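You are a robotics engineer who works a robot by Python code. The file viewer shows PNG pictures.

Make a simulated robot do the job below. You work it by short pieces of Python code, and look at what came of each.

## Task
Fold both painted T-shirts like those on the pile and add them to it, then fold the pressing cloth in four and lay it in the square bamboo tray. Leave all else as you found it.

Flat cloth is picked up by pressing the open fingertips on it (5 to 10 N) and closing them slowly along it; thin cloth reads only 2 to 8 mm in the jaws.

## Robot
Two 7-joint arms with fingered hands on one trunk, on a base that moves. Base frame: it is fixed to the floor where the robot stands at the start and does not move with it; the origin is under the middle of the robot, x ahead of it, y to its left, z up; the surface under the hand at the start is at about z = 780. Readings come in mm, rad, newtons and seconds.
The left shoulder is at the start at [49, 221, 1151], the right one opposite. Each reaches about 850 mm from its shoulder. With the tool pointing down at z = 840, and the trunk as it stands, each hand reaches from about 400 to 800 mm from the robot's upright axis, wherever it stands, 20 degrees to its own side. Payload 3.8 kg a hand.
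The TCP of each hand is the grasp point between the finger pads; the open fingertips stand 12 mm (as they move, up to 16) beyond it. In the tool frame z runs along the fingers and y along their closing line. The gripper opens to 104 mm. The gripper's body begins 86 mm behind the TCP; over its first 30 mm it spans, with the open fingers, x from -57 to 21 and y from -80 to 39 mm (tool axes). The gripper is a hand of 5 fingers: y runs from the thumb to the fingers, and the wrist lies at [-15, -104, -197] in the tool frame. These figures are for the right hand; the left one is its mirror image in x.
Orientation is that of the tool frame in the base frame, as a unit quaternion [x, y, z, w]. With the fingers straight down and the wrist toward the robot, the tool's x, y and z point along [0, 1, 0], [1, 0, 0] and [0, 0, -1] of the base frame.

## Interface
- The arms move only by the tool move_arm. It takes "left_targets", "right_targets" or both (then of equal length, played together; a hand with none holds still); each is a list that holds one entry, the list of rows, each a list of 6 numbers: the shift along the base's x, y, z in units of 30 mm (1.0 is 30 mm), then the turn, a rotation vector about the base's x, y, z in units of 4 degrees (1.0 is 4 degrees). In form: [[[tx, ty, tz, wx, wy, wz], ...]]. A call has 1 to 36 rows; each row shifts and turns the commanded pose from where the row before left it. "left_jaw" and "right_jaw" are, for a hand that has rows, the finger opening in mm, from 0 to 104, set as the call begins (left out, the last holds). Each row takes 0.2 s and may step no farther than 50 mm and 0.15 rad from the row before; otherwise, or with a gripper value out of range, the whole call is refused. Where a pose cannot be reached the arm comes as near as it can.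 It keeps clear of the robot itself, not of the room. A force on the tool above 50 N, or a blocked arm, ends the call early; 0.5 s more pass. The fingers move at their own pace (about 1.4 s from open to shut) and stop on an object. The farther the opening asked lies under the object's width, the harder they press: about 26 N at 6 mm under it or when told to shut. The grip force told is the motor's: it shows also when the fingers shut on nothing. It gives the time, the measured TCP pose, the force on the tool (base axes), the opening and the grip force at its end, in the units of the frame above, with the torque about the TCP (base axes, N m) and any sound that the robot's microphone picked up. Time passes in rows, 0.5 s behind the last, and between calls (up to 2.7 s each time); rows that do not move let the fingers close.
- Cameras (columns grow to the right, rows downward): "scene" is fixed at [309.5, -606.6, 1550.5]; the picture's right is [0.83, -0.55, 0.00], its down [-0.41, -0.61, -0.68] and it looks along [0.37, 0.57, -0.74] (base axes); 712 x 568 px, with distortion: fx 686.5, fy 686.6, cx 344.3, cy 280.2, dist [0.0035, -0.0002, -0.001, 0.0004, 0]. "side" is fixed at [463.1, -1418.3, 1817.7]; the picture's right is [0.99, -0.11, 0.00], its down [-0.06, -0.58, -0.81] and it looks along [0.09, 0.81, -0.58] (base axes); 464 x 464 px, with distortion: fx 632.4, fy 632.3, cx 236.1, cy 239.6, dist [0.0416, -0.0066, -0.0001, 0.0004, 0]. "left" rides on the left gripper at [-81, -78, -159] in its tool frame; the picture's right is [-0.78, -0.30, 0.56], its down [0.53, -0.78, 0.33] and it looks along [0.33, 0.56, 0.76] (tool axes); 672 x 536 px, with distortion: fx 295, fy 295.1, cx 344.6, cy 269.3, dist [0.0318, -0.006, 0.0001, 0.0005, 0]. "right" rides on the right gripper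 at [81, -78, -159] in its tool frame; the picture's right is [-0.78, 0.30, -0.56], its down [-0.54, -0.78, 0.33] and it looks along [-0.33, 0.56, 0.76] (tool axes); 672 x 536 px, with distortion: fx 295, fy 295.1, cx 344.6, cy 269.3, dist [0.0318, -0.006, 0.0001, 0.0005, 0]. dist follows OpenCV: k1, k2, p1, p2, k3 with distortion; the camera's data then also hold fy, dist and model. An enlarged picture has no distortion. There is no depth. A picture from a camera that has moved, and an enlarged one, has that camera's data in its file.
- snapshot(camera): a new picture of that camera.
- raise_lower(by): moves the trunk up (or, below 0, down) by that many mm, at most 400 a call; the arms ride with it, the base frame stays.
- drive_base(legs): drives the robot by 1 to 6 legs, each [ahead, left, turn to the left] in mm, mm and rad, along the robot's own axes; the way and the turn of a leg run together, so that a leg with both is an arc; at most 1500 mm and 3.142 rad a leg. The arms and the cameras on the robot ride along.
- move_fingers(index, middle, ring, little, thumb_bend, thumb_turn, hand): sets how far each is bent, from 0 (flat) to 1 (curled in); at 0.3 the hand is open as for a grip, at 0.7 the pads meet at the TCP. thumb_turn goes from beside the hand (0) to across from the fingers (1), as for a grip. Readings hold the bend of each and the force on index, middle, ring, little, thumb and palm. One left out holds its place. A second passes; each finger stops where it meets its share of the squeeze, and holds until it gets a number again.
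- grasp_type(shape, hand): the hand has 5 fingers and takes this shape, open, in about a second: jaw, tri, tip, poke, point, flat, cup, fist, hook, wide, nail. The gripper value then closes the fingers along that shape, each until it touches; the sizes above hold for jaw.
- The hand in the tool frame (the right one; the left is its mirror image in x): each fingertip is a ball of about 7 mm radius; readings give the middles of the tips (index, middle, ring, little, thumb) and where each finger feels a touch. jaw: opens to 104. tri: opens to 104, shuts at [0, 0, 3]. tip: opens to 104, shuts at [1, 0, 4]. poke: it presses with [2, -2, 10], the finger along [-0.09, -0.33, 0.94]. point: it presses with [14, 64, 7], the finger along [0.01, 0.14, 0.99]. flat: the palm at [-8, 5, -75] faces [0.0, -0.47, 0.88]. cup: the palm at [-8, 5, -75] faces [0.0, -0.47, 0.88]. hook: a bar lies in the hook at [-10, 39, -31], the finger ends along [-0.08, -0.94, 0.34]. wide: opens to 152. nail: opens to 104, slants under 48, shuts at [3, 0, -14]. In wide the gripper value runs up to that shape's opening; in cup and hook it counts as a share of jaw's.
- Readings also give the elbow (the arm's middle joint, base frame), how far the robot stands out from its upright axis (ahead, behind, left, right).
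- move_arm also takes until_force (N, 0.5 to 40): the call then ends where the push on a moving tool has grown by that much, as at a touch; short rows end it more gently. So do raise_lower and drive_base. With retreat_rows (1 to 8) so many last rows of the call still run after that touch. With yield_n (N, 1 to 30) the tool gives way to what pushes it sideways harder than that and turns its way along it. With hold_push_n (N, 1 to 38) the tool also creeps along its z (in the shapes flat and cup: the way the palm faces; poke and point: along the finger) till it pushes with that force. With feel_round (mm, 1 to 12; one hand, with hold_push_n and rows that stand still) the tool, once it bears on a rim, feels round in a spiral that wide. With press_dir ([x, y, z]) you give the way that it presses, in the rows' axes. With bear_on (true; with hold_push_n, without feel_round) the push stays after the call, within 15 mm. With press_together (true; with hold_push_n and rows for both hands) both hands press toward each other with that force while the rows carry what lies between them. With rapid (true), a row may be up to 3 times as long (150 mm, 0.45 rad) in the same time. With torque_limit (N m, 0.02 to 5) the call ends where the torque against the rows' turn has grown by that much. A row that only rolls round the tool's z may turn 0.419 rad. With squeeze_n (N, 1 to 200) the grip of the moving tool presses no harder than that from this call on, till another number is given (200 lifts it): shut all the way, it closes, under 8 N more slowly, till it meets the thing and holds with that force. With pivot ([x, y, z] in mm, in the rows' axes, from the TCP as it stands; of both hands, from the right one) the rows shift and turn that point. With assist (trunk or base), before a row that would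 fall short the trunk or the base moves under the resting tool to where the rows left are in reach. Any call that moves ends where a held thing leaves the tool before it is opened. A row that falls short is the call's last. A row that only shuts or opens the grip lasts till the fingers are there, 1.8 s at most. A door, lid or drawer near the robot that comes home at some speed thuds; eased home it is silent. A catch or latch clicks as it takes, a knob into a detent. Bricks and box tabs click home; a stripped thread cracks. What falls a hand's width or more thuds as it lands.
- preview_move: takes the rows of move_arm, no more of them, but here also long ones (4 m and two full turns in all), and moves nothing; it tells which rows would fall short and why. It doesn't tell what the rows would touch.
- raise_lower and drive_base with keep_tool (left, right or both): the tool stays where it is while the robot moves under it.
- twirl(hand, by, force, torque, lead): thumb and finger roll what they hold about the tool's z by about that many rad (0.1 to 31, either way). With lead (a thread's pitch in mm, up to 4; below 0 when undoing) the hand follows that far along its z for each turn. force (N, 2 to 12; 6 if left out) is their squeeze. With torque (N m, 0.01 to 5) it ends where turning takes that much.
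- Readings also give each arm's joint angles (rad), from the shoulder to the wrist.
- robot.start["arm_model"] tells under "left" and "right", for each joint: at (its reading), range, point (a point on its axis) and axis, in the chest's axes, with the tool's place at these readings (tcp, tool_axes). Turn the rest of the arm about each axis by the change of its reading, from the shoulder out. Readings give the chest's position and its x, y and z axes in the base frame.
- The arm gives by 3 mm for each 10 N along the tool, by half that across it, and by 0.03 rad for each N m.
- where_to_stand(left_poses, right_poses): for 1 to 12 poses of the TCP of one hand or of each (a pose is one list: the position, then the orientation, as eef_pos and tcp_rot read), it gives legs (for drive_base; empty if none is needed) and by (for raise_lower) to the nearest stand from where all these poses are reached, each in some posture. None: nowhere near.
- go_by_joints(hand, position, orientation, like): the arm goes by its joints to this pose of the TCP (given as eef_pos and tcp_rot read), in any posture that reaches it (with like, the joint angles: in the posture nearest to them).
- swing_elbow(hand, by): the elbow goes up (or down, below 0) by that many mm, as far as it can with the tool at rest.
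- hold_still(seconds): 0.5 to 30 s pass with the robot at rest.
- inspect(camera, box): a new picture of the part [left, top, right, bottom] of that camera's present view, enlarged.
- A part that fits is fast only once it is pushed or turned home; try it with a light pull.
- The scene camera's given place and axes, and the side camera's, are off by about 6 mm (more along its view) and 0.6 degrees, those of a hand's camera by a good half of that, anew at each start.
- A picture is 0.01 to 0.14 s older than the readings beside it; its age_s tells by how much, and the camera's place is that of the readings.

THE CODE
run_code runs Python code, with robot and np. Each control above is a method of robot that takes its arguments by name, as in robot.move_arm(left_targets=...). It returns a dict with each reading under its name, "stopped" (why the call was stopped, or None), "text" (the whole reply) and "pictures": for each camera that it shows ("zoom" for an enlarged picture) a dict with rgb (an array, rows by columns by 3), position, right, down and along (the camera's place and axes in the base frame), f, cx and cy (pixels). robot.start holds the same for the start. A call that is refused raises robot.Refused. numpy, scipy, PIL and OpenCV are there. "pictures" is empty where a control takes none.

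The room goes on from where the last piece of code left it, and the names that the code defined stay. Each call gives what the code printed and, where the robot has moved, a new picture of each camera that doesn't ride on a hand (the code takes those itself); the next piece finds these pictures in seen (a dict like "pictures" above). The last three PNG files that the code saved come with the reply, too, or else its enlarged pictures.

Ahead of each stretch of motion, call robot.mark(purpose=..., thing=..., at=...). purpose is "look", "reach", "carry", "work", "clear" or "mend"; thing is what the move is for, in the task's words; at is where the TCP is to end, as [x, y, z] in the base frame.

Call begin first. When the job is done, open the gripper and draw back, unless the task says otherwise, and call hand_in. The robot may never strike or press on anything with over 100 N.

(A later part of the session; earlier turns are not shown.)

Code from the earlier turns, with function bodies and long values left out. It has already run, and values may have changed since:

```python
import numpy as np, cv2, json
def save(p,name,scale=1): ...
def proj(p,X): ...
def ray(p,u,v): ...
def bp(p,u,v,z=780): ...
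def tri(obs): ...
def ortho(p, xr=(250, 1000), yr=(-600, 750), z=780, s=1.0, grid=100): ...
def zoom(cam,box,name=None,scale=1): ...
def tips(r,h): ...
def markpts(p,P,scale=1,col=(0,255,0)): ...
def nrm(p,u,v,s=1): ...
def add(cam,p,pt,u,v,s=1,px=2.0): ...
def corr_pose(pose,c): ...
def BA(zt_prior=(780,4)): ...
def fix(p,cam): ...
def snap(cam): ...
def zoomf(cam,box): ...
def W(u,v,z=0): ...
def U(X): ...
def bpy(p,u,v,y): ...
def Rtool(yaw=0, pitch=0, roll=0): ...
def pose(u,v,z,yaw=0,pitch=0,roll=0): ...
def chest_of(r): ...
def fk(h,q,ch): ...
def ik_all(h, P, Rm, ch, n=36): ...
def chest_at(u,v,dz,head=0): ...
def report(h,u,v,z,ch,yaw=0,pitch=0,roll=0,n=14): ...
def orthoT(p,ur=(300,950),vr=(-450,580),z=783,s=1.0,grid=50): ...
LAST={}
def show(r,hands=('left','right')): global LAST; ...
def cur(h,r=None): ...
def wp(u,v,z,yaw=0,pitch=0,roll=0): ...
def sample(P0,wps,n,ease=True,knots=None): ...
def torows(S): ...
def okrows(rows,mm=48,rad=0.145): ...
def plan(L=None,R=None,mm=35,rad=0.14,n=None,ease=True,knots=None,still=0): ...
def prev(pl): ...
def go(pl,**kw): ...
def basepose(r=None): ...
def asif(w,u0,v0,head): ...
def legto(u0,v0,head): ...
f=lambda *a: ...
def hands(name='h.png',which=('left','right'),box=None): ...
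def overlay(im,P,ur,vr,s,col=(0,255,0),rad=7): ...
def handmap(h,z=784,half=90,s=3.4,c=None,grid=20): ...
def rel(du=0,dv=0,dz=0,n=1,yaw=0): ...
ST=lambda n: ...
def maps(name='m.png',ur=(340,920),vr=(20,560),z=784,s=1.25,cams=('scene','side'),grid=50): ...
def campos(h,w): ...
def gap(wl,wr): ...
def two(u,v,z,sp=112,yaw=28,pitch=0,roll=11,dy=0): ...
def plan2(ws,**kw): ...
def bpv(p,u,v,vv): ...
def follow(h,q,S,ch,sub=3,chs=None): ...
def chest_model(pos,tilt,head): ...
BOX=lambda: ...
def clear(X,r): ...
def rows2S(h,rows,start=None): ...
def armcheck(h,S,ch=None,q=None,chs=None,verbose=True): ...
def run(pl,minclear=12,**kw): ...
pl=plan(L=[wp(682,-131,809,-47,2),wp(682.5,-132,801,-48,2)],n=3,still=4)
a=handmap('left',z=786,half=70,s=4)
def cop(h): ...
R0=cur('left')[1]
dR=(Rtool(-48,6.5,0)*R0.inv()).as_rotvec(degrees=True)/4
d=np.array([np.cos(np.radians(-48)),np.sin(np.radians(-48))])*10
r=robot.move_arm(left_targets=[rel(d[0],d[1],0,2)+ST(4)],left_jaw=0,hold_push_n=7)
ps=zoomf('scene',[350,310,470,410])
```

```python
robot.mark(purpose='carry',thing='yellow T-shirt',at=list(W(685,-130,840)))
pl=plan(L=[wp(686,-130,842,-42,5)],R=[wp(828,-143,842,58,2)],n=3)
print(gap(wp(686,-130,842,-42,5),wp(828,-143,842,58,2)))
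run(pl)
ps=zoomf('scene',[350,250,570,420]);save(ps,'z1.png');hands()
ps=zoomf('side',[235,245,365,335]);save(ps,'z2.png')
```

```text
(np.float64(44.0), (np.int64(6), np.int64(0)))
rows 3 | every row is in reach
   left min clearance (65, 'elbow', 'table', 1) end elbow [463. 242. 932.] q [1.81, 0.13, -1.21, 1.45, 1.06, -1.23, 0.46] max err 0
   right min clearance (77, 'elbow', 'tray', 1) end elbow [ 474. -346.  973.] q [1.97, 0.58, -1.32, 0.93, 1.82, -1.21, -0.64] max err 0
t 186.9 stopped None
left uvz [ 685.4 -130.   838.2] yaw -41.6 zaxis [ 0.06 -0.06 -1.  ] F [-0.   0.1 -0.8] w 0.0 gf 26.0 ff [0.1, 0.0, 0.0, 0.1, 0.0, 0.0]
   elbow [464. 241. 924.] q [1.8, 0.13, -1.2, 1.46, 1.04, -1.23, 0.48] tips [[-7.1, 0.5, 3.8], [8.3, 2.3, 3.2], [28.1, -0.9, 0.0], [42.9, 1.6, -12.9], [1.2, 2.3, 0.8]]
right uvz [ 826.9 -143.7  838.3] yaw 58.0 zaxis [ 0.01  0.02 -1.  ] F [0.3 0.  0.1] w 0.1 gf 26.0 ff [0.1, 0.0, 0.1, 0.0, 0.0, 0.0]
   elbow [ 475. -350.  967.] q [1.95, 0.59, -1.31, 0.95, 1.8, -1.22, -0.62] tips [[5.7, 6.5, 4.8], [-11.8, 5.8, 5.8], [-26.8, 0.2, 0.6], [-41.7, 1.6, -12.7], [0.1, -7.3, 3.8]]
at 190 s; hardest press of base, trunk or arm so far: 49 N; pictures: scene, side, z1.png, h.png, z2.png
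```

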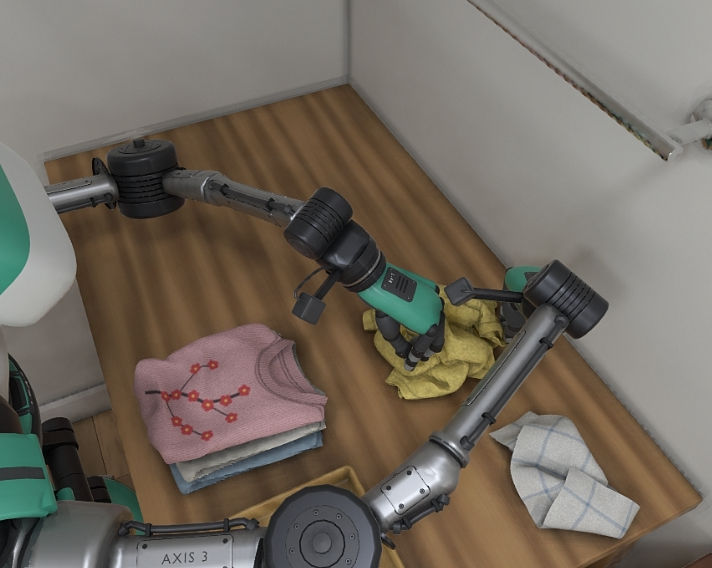

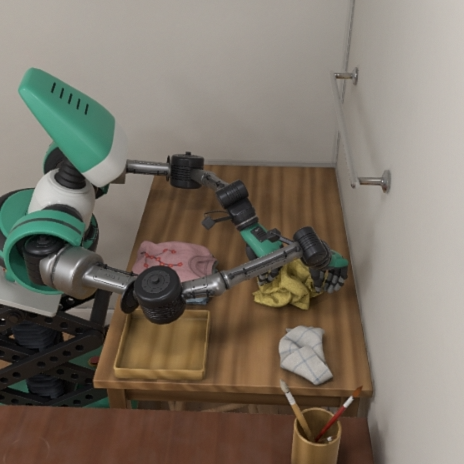

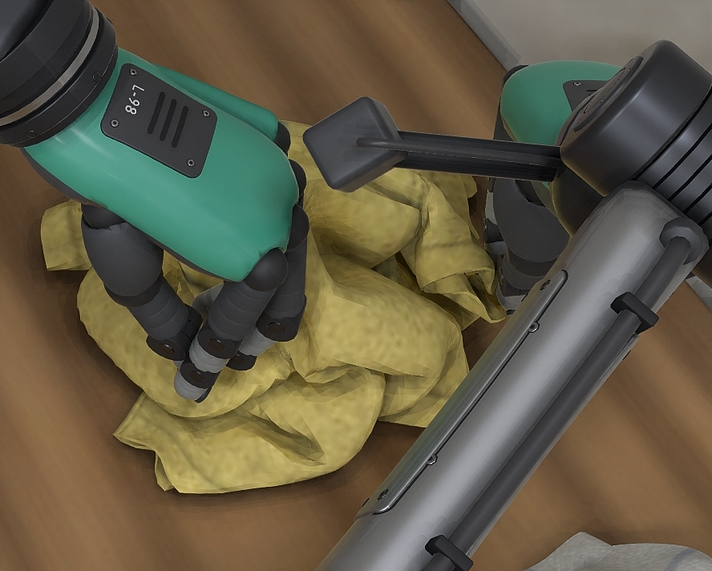

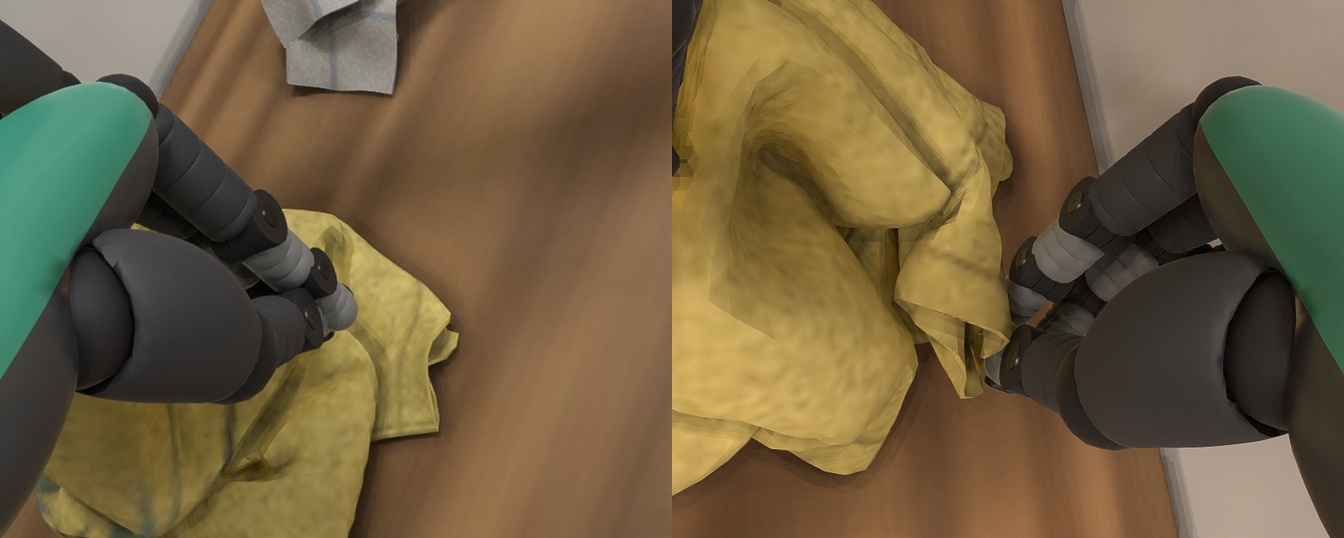

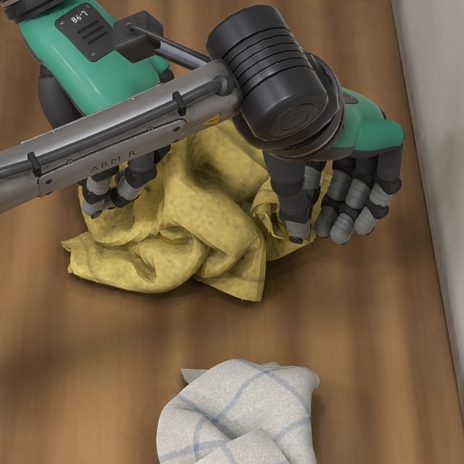

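```python
maps('m.png',ur=(630,790),vr=(-200,-40),z=786,s=3.6,cams=('scene','left','side'),grid=10)
ps=zoomf('scene',[365,335,465,415]);save(ps,'z1.png')
pl_=zoomf('left',[270,190,490,460]);save(pl_,'z2.png')
```

```text
at 195 s; hardest press of base, trunk or arm so far: 49 N; pictures: m.png, z1.png, z2.png
```

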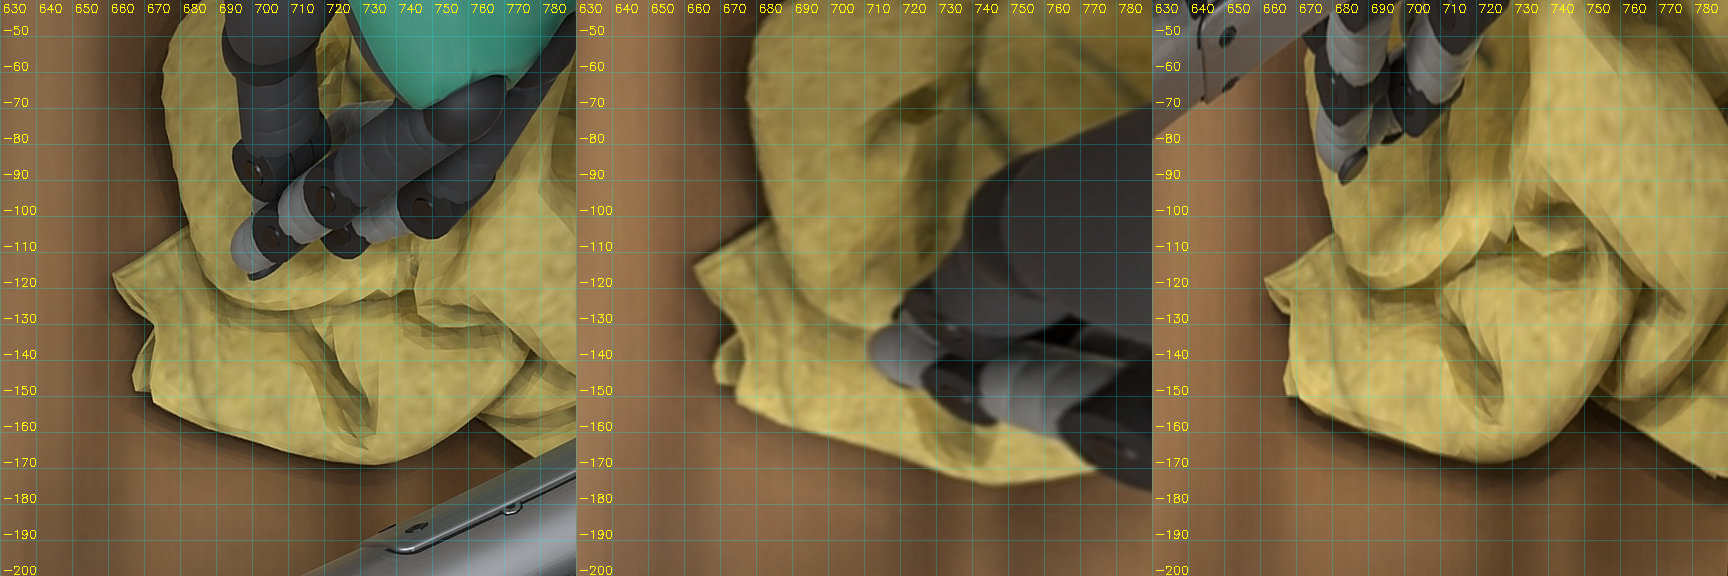

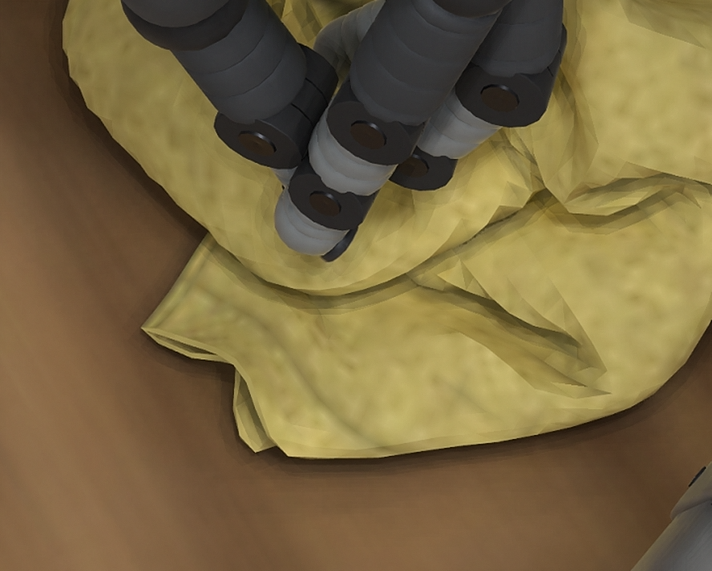

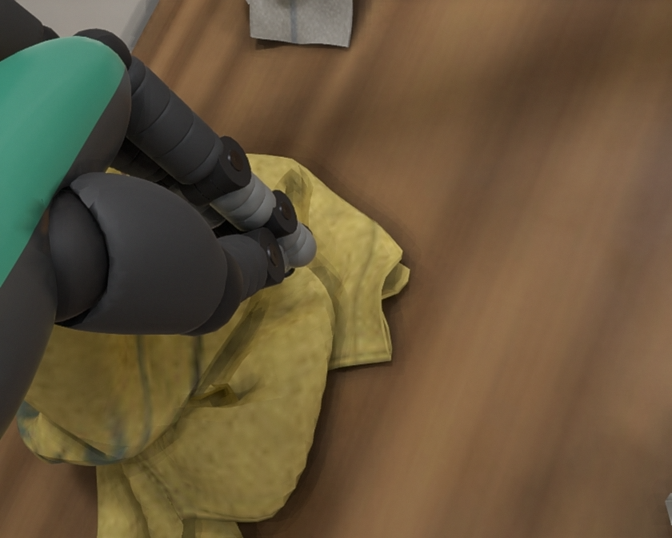

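```python
print(U(tri([(ps,232,363),(pl_,381,300)])[0]),U(tri([(ps,142,328),(pl_,391,360)])[0]))
w=wp(681.5,-133.5,802,-44,4,12)
print(gap(w,cur('right')))
robot.mark(purpose='mend',thing='yellow T-shirt hem corner',at=list(W(681.5,-133.5,795)))
pl=plan(L=[wp(682,-133,818,-44,4,11),w],n=5,still=4)
t=prev(pl);armcheck('left',rows2S('left',pl['left_targets'][0]))
pl=plan(L=[wp(682,-133,816,-44,4,12)],n=3)
run(pl,left_jaw=28)
a=handmap('left',z=786,half=70,s=4);save(a,'hm.png')
ps=zoomf('scene',[350,310,470,410]);save(ps,'z1.png')
```

```text
[ 672.10193327 -131.37412721  789.2       ] [ 663.22934782 -113.49992156  781.9       ]
(np.float64(64.0), (np.int64(5), np.int64(0)))
rows 9 | every row is in reach
   left min clearance (73, 'wrist', 'pile', 5) end elbow [465. 232. 927.] q [1.81, 0.09, -1.34, 1.5, 0.88, -1.25, 0.5] max err 0
rows 3 | every row is in reach
   left min clearance (80, 'elbow', 'table', 1) end elbow [465. 231. 934.] q [1.83, 0.09, -1.32, 1.5, 0.9, -1.27, 0.49] max err 0
t 197.2 stopped None
left uvz [ 682.  -133.8  814.3] yaw -44.0 zaxis [ 0.19  0.1  -0.98] F [-0.9  0.3  0.3] w 27.3 gf 0.0 ff [0.0, 0.1, 0.1, 0.0, 0.1, 0.0]
   elbow [464. 229. 930.] q [1.83, 0.09, -1.32, 1.5, 0.9, -1.27, 0.49] tips [[-5.6, 19.6, 3.5], [10.6, 20.7, 3.6], [27.6, 21.8, -0.2], [41.9, 24.1, -12.8], [0.5, -21.8, 2.8]]
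at 197 s; hardest press of base, trunk or arm so far: 49 N; pictures: scene, side, hm.png, z1.png
```

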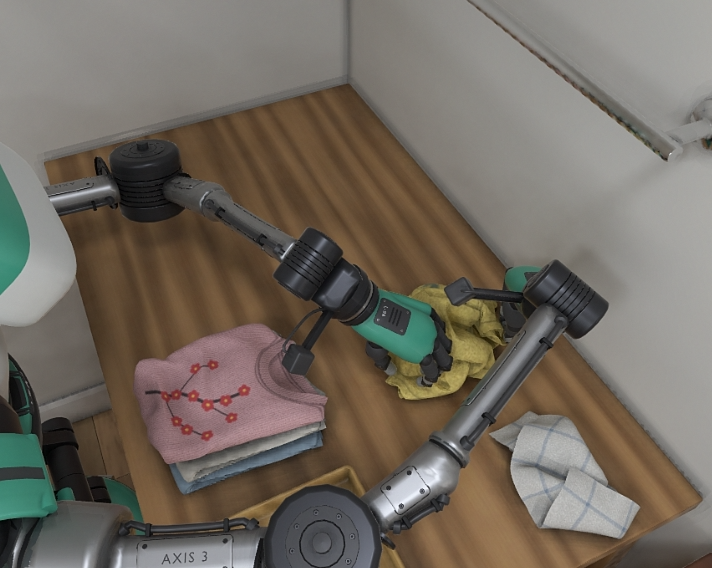

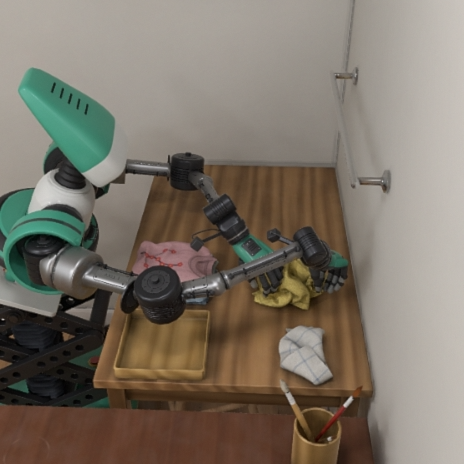

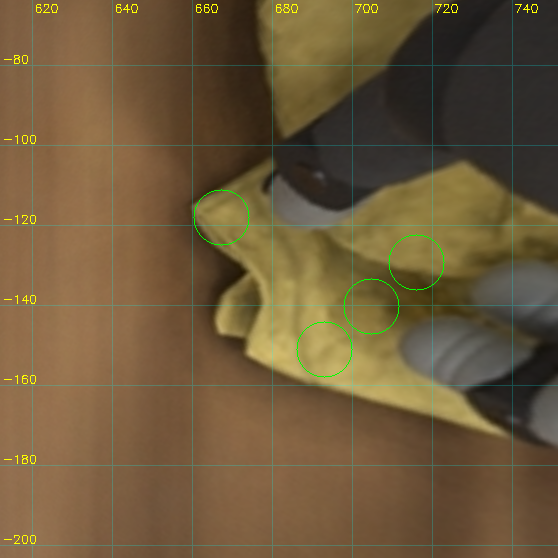

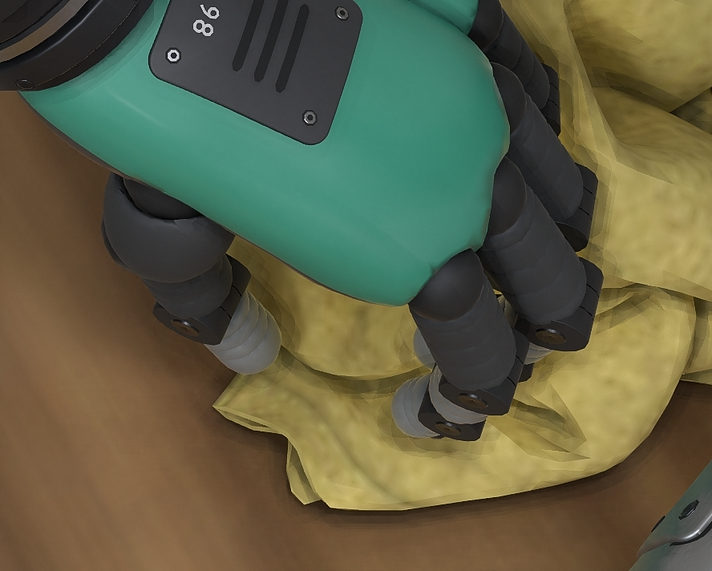

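```python
pl=plan(L=[wp(684.5,-133,803,-44,4,12)],n=2,still=4)
run(pl,hold_push_n=8)
print(cop('left'),LAST['left_wrist_torque'])
a=handmap('left',z=786,half=70,s=4);save(a,'hm.png')
ps=zoomf('scene',[350,310,470,410]);save(ps,'z1.png')
```

```text
rows 6 | every row is in reach
   left min clearance (74, 'wrist', 'pile', 2) end elbow [465. 231. 927.] q [1.81, 0.09, -1.33, 1.49, 0.88, -1.25, 0.49] max err 0
t 198.7 stopped None
left uvz [ 687.8 -131.3  794.4] yaw -44.0 zaxis [ 0.2   0.1  -0.97] F [-1.8 -0.1  7.9] w 29.7 gf 0.0 ff [0.0, 0.0, 0.0, 0.1, 4.4, 0.0]
   elbow [465. 233. 919.] q [1.79, 0.1, -1.34, 1.5, 0.86, -1.23, 0.49] tips [[-5.5, 21.3, 4.3], [10.6, 20.7, 3.6], [27.8, 22.4, 0.4], [42.6, 24.1, -12.0], [0.5, -21.8, 2.8]]
[ 1.1 -7.4 12. ] [0.06, 0.03, 0.01]
at 199 s; hardest press of base, trunk or arm so far: 49 N; pictures: scene, side, hm.png, z1.png
```

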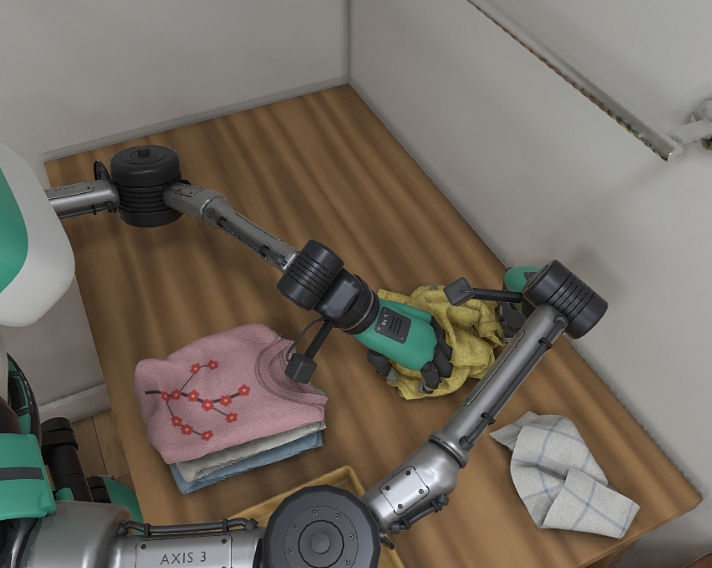

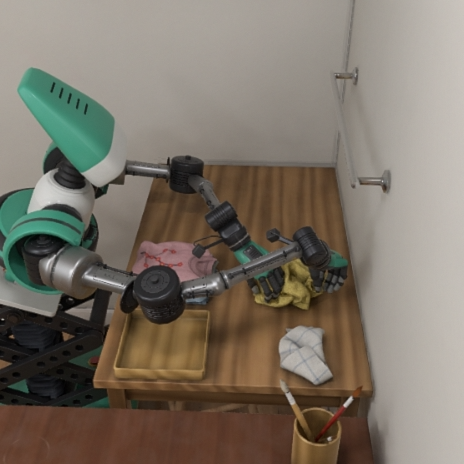

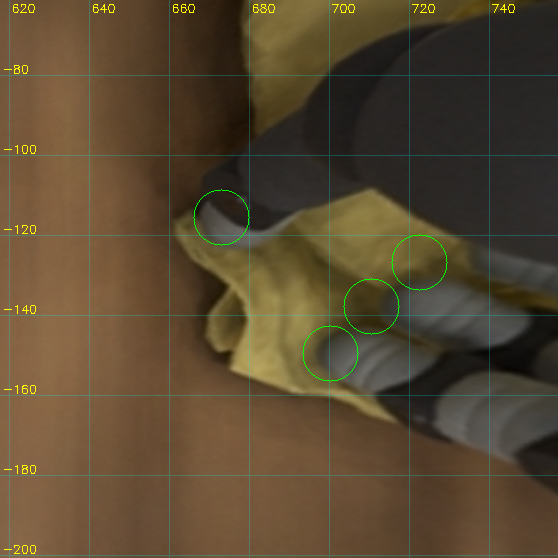

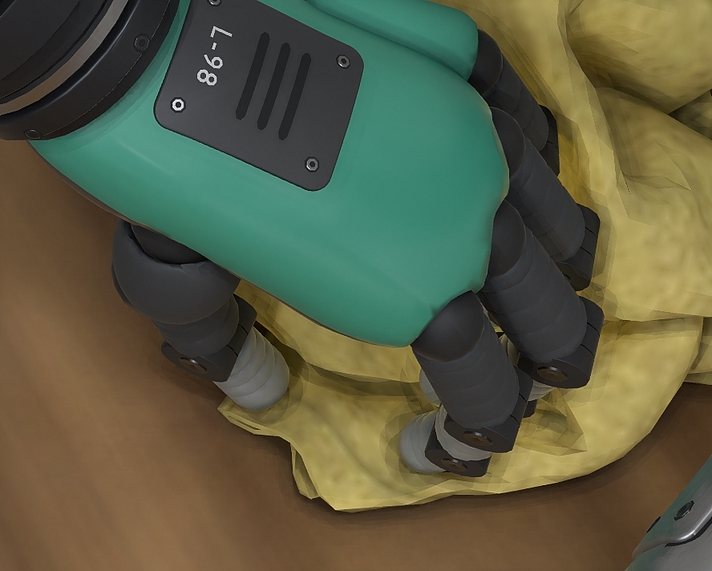

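```python
d=np.array([np.cos(np.radians(-50)),np.sin(np.radians(-50))])*6
r=robot.move_arm(left_targets=[rel(d[0],d[1],0,2)+ST(4)],left_jaw=0,hold_push_n=9);show(r,['left'])
print(cop('left'),LAST['left_wrist_torque'])
ps=zoomf('scene',[350,310,470,410]);save(ps,'z1.png');hands()
```

```text
t 200.4 stopped None
left uvz [ 692.4 -136.7  794.3] yaw -44.1 zaxis [ 0.21  0.09 -0.97] F [0.9 0.2 9.7] w 0.0 gf 4.6 ff [0.0, 0.0, 0.1, 0.0, 0.0, 0.1]
   elbow [466. 229. 921.] q [1.79, 0.08, -1.34, 1.47, 0.85, -1.22, 0.48] tips [[-5.5, 11.9, 4.6], [11.0, 2.1, 6.0], [28.0, 0.8, 0.7], [41.9, 1.2, -11.8], [-0.5, -8.6, 5.1]]
[-4.5  8.  12.1] [-0.08, -0.05, -0.01]
at 200 s; hardest press of base, trunk or arm so far: 49 N; pictures: scene, side, z1.png, h.png
```

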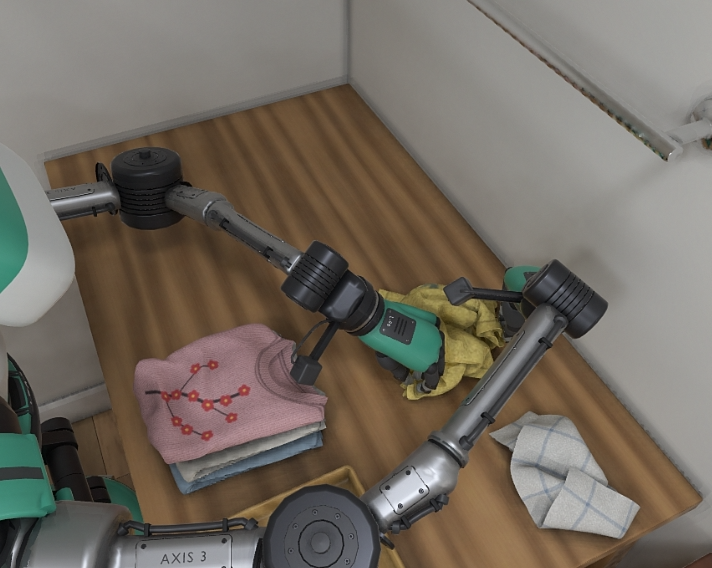

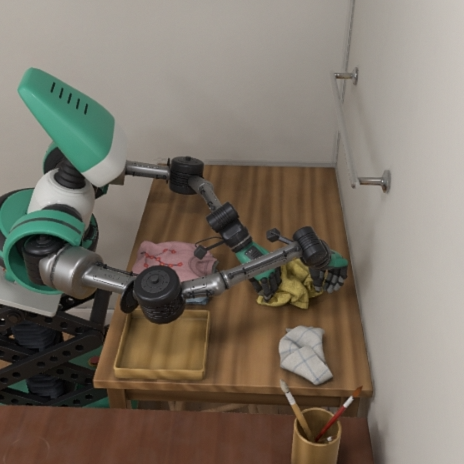

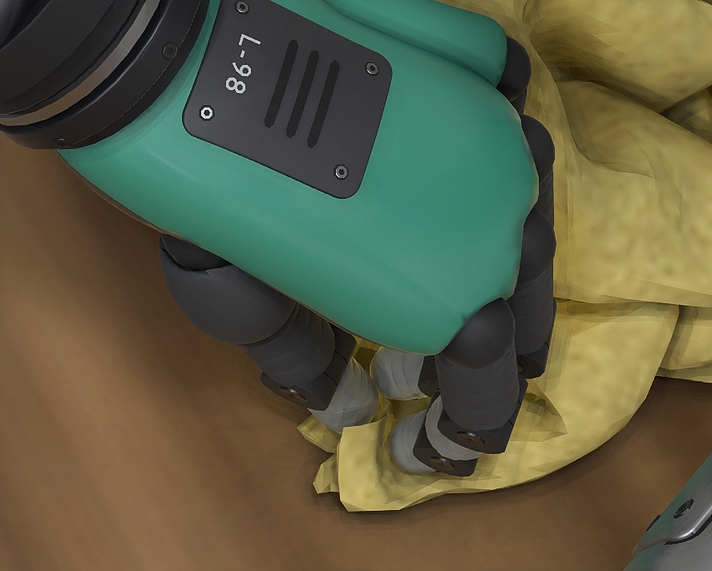

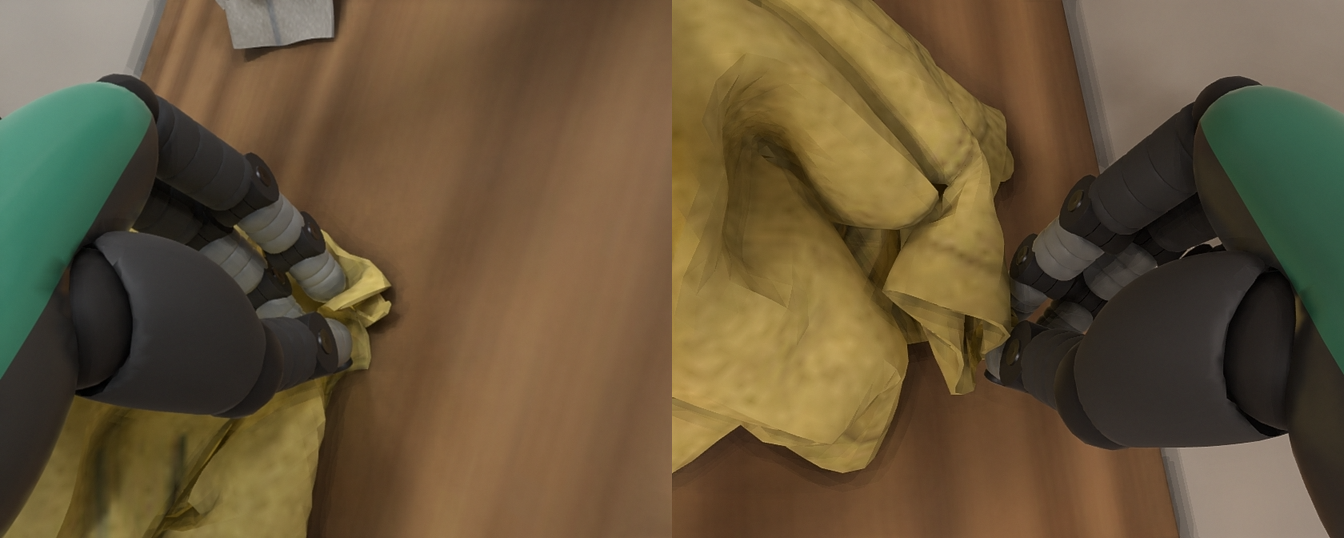

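```python
L=[wp(688,-122,850,-42,4,8),wp(665,-30,960,-30,5,0)];R=[wp(800,-158,880,52,3),wp(715,-205,960,30,5)]
for a,b in zip(L,R): print(gap(a,b),np.linalg.norm(a[0]-b[0]).round())
robot.mark(purpose='carry',thing='yellow T-shirt',at=list(W(665,-30,960)))
pl=plan(L=L,R=R,mm=30)
run(pl,until_force=8) if False else run(pl)
hands()
```

```text
(np.float64(52.0), (np.int64(5), np.int64(0))) 121.0
(np.float64(85.0), (np.int64(0), np.int64(0))) 182.0
rows 9 | every row is in reach
   left min clearance (78, 'elbow', 'table', 1) end elbow [452. 301. 977.] q [1.95, 0.32, -1.03, 1.64, 1.14, -1.53, 0.61] max err 0
   right min clearance (88, 'elbow', 'tray', 1) end elbow [ 382. -460. 1005.] q [2.17, 1.07, -1.3, 1.7, 1.58, -1.29, 0.22] max err 0
t 202.8 stopped None
left uvz [664.5 -28.5 953.8] yaw -30.3 zaxis [ 0.07 -0.04 -1.  ] F [-1.2 -0.2 -0.4] w 0.0 gf 26.0 ff [0.0, 0.0, 0.0, 0.0, 0.0, 0.0]
   elbow [453. 300. 971.] q [1.94, 0.33, -1.02, 1.65, 1.14, -1.54, 0.6] tips [[-6.2, 13.4, 6.4], [9.8, -7.0, 0.5], [27.8, 0.4, -0.2], [41.9, 1.2, -11.8], [-1.1, 4.9, 2.0]]
right uvz [ 716.8 -205.   959.4] yaw 29.7 zaxis [ 0.08  0.04 -1.  ] F [ 0.   0.6 -0.5] w 0.1 gf 26.3 ff [0.0, 0.0, 0.0, 0.0, 0.1, 0.1]
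   elbow [ 383. -461. 1000.] q [2.16, 1.08, -1.29, 1.71, 1.58, -1.29, 0.22] tips [[6.0, 9.0, 4.6], [-11.9, 7.5, 6.3], [-26.8, 0.2, 0.6], [-41.7, 1.6, -12.7], [0.5, -6.4, 4.4]]
at 204 s; hardest press of base, trunk or arm so far: 49 N; pictures: scene, side, h.png
```

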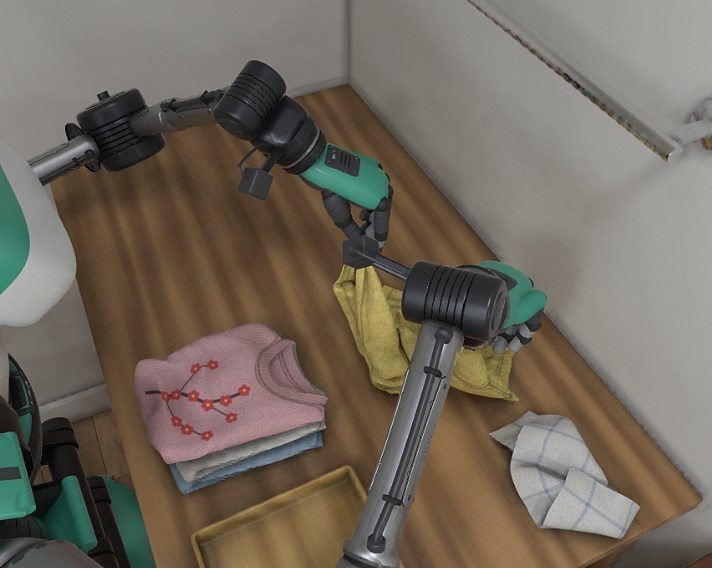

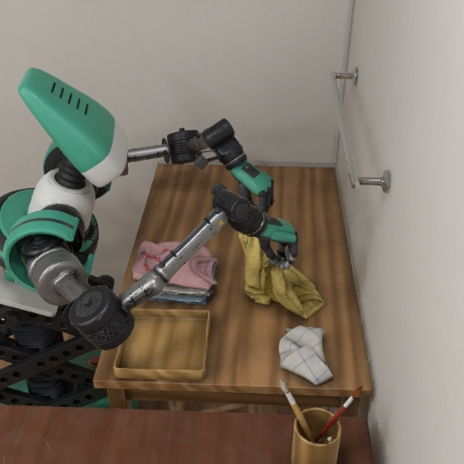

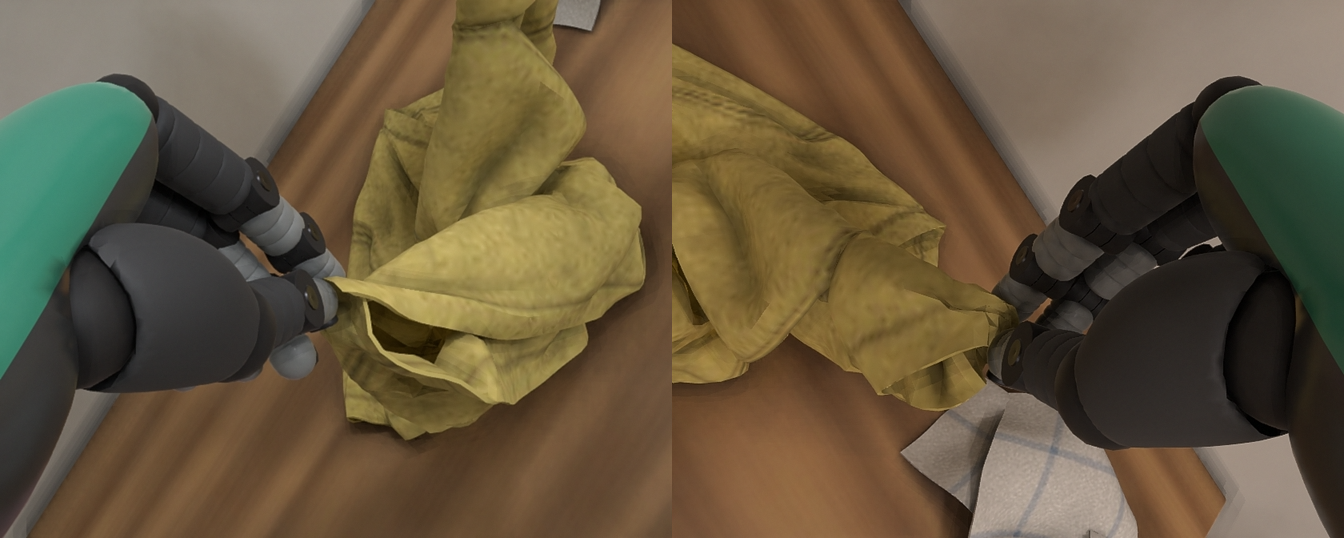

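```python
save(zoomf('right',[0,30,380,440]),'z1.png');save(zoomf('left',[300,0,672,450]),'z2.png');save(zoomf('side',[215,195,345,335]),'z3.png')
```

```text
at 204 s; hardest press of base, trunk or arm so far: 49 N; pictures: z1.png, z2.png, z3.png
```

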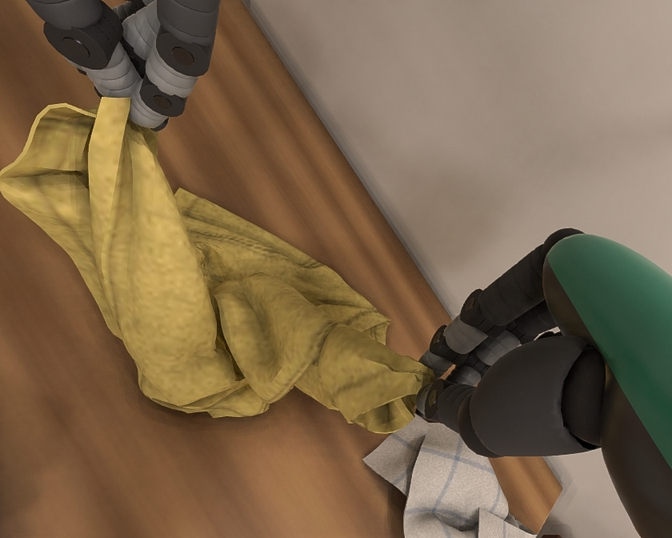

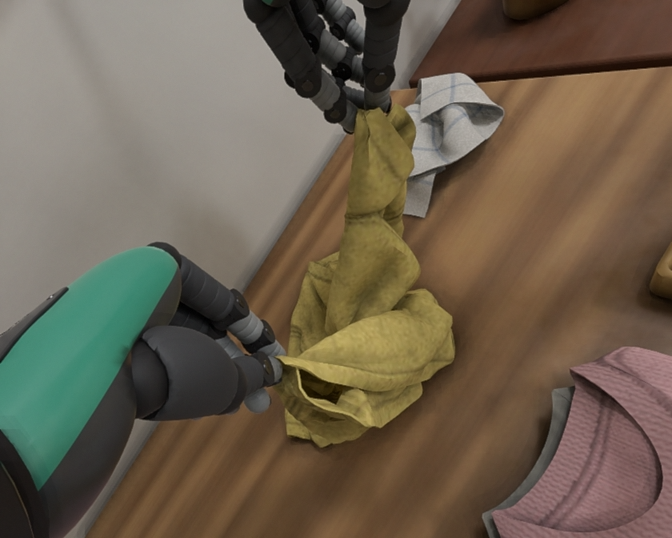

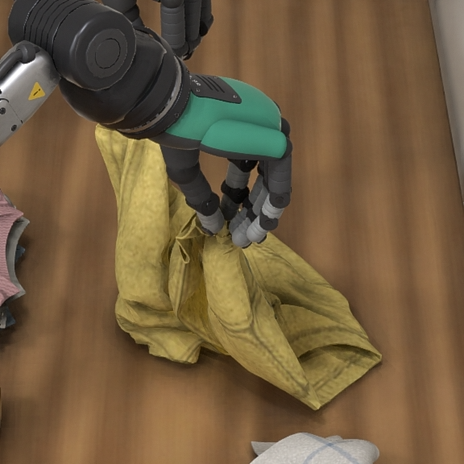

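```python
a=zoomf('left',[430,0,610,140]);b=zoomf('left',[320,80,660,440]);
save(np.hstack([a['rgb'],b['rgb']]),'z1.png')
a=zoomf('right',[0,60,340,420]);b=zoomf('right',[100,180,340,420])
save(np.hstack([a['rgb'],b['rgb']]),'z2.png')
a=zoomf('scene',[325,235,455,405]);b=zoomf('side',[240,250,330,325])
save(np.hstack([a['rgb'][:464],b['rgb']]),'z3.png')
```

```text
at 204 s; hardest press of base, trunk or arm so far: 49 N; pictures: z1.png, z2.png, z3.png
```

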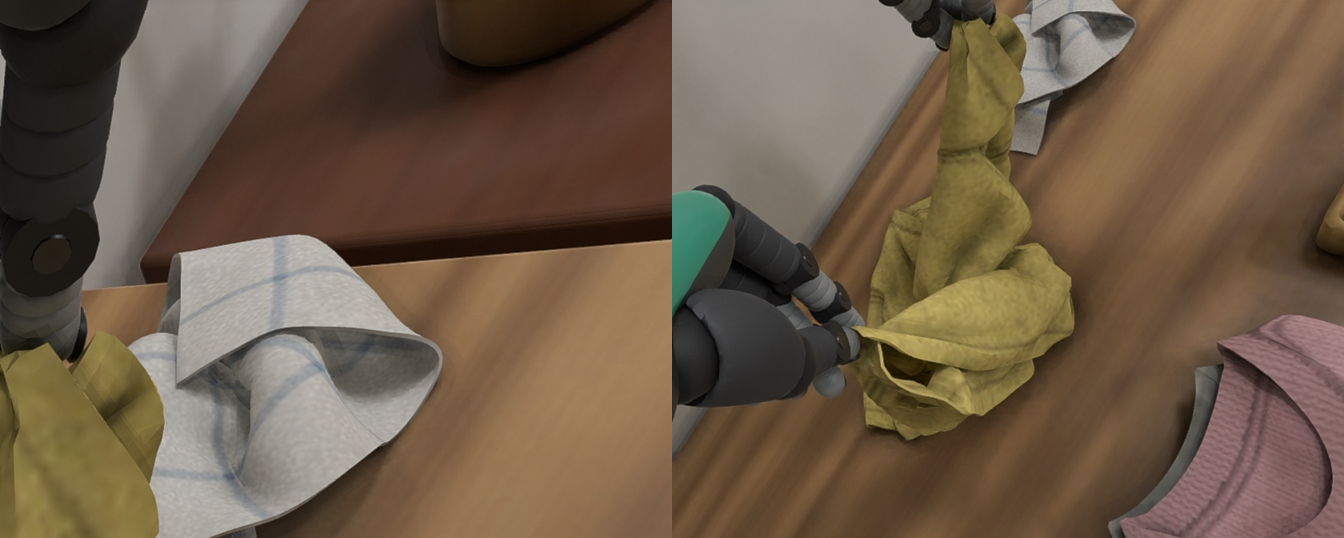

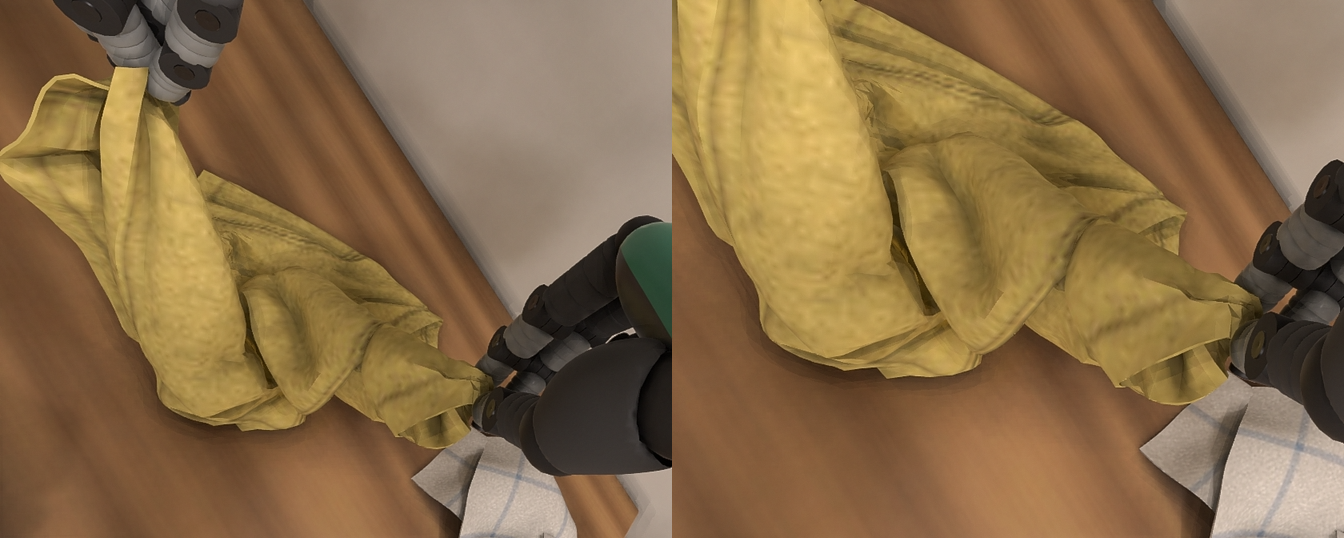

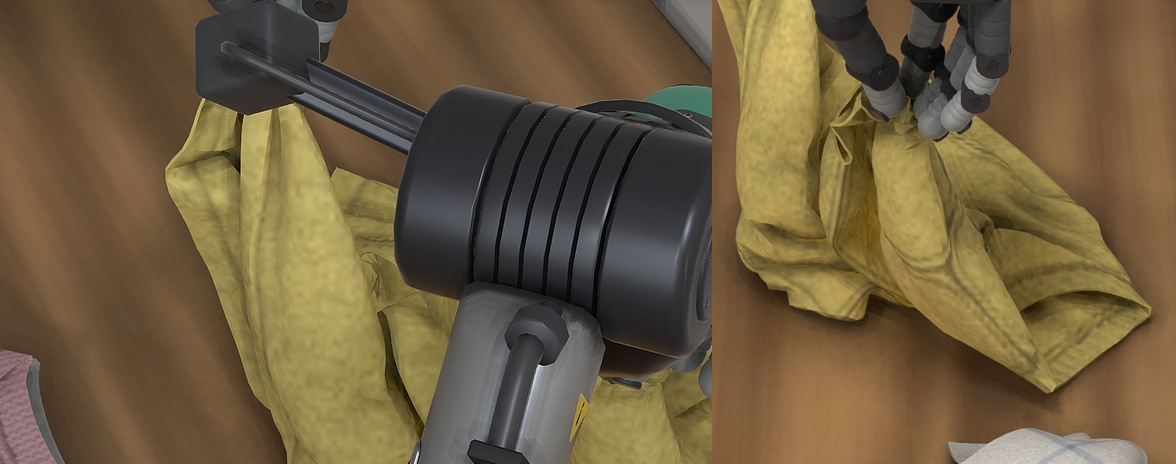

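```python
robot.mark(purpose='carry',thing='yellow T-shirt',at=list(W(665,-30,1190)))
r=robot.raise_lower(by=235);show(r)
print(r['chest position'],r['trunk travel left (down, up)'])
hands()
```

```text
t 207.2 stopped None
left uvz [ 665.6  -29.8 1188.1] yaw -30.3 zaxis [ 0.05 -0.04 -1.  ] F [ 0.7 -0.8 -0.1] w 0.0 gf 25.5 ff [0.0, 0.0, 0.0, 0.0, 0.0, 0.0]
   elbow [ 373.  239. 1197.] q [1.45, 0.12, -0.82, 1.29, 0.89, -1.51, 0.29] tips [[-6.2, 13.4, 6.4], [9.8, -7.0, 0.5], [27.8, 0.4, -0.2], [41.9, 1.2, -11.8], [-1.1, 4.9, 2.0]]
right uvz [ 717.3 -206.  1192.3] yaw 30.0 zaxis [ 0.08  0.04 -1.  ] F [ 0.2  0.5 -0.4] w 0.1 gf 26.2 ff [0.0, 0.1, 0.1, 0.0, 0.0, 0.0]
   elbow [ 364. -396. 1208.] q [1.44, 0.72, -0.8, 1.34, 1.23, -1.42, 0.01] tips [[6.0, 9.0, 4.6], [-11.9, 7.5, 6.3], [-26.8, 0.2, 0.6], [-41.7, 1.6, -12.7], [0.5, -6.4, 4.4]]
[60.8, -29.1, 1233.0] [-305.0, 151.0]
at 208 s; hardest press of base, trunk or arm so far: 49 N; pictures: scene, side, h.png
```

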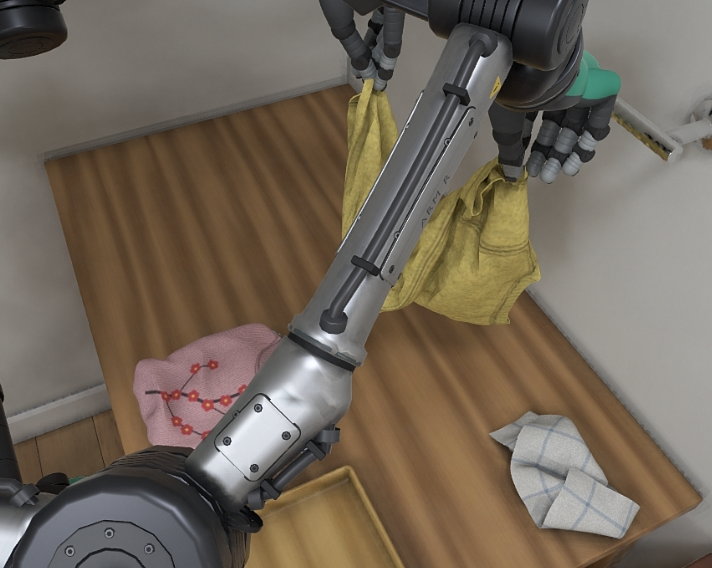

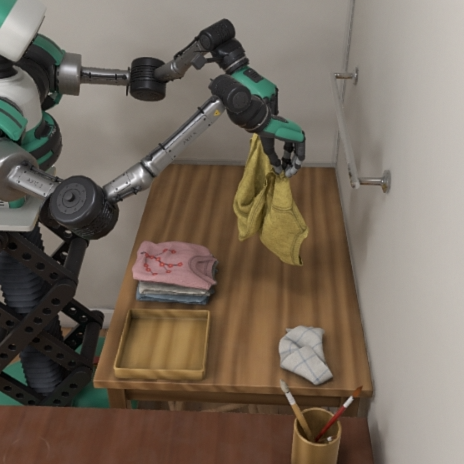

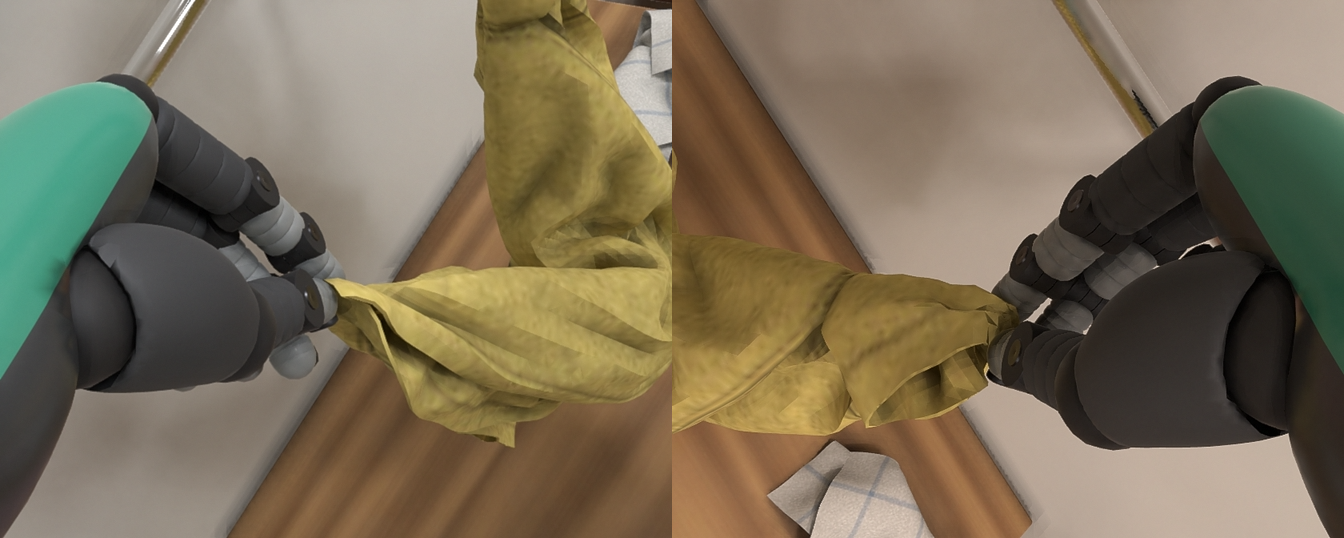

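```python
a=zoomf('scene',[320,60,570,340]);save(a,'z1.png');b=zoomf('side',[205,125,345,275]);save(b,'z2.png')
c=zoomf('left',[400,0,672,450]);d=zoomf('right',[0,100,300,500]);save(np.hstack([c['rgb'],d['rgb']]),'z3.png')
```

```text
at 209 s; hardest press of base, trunk or arm so far: 49 N; pictures: z1.png, z2.png, z3.png
```

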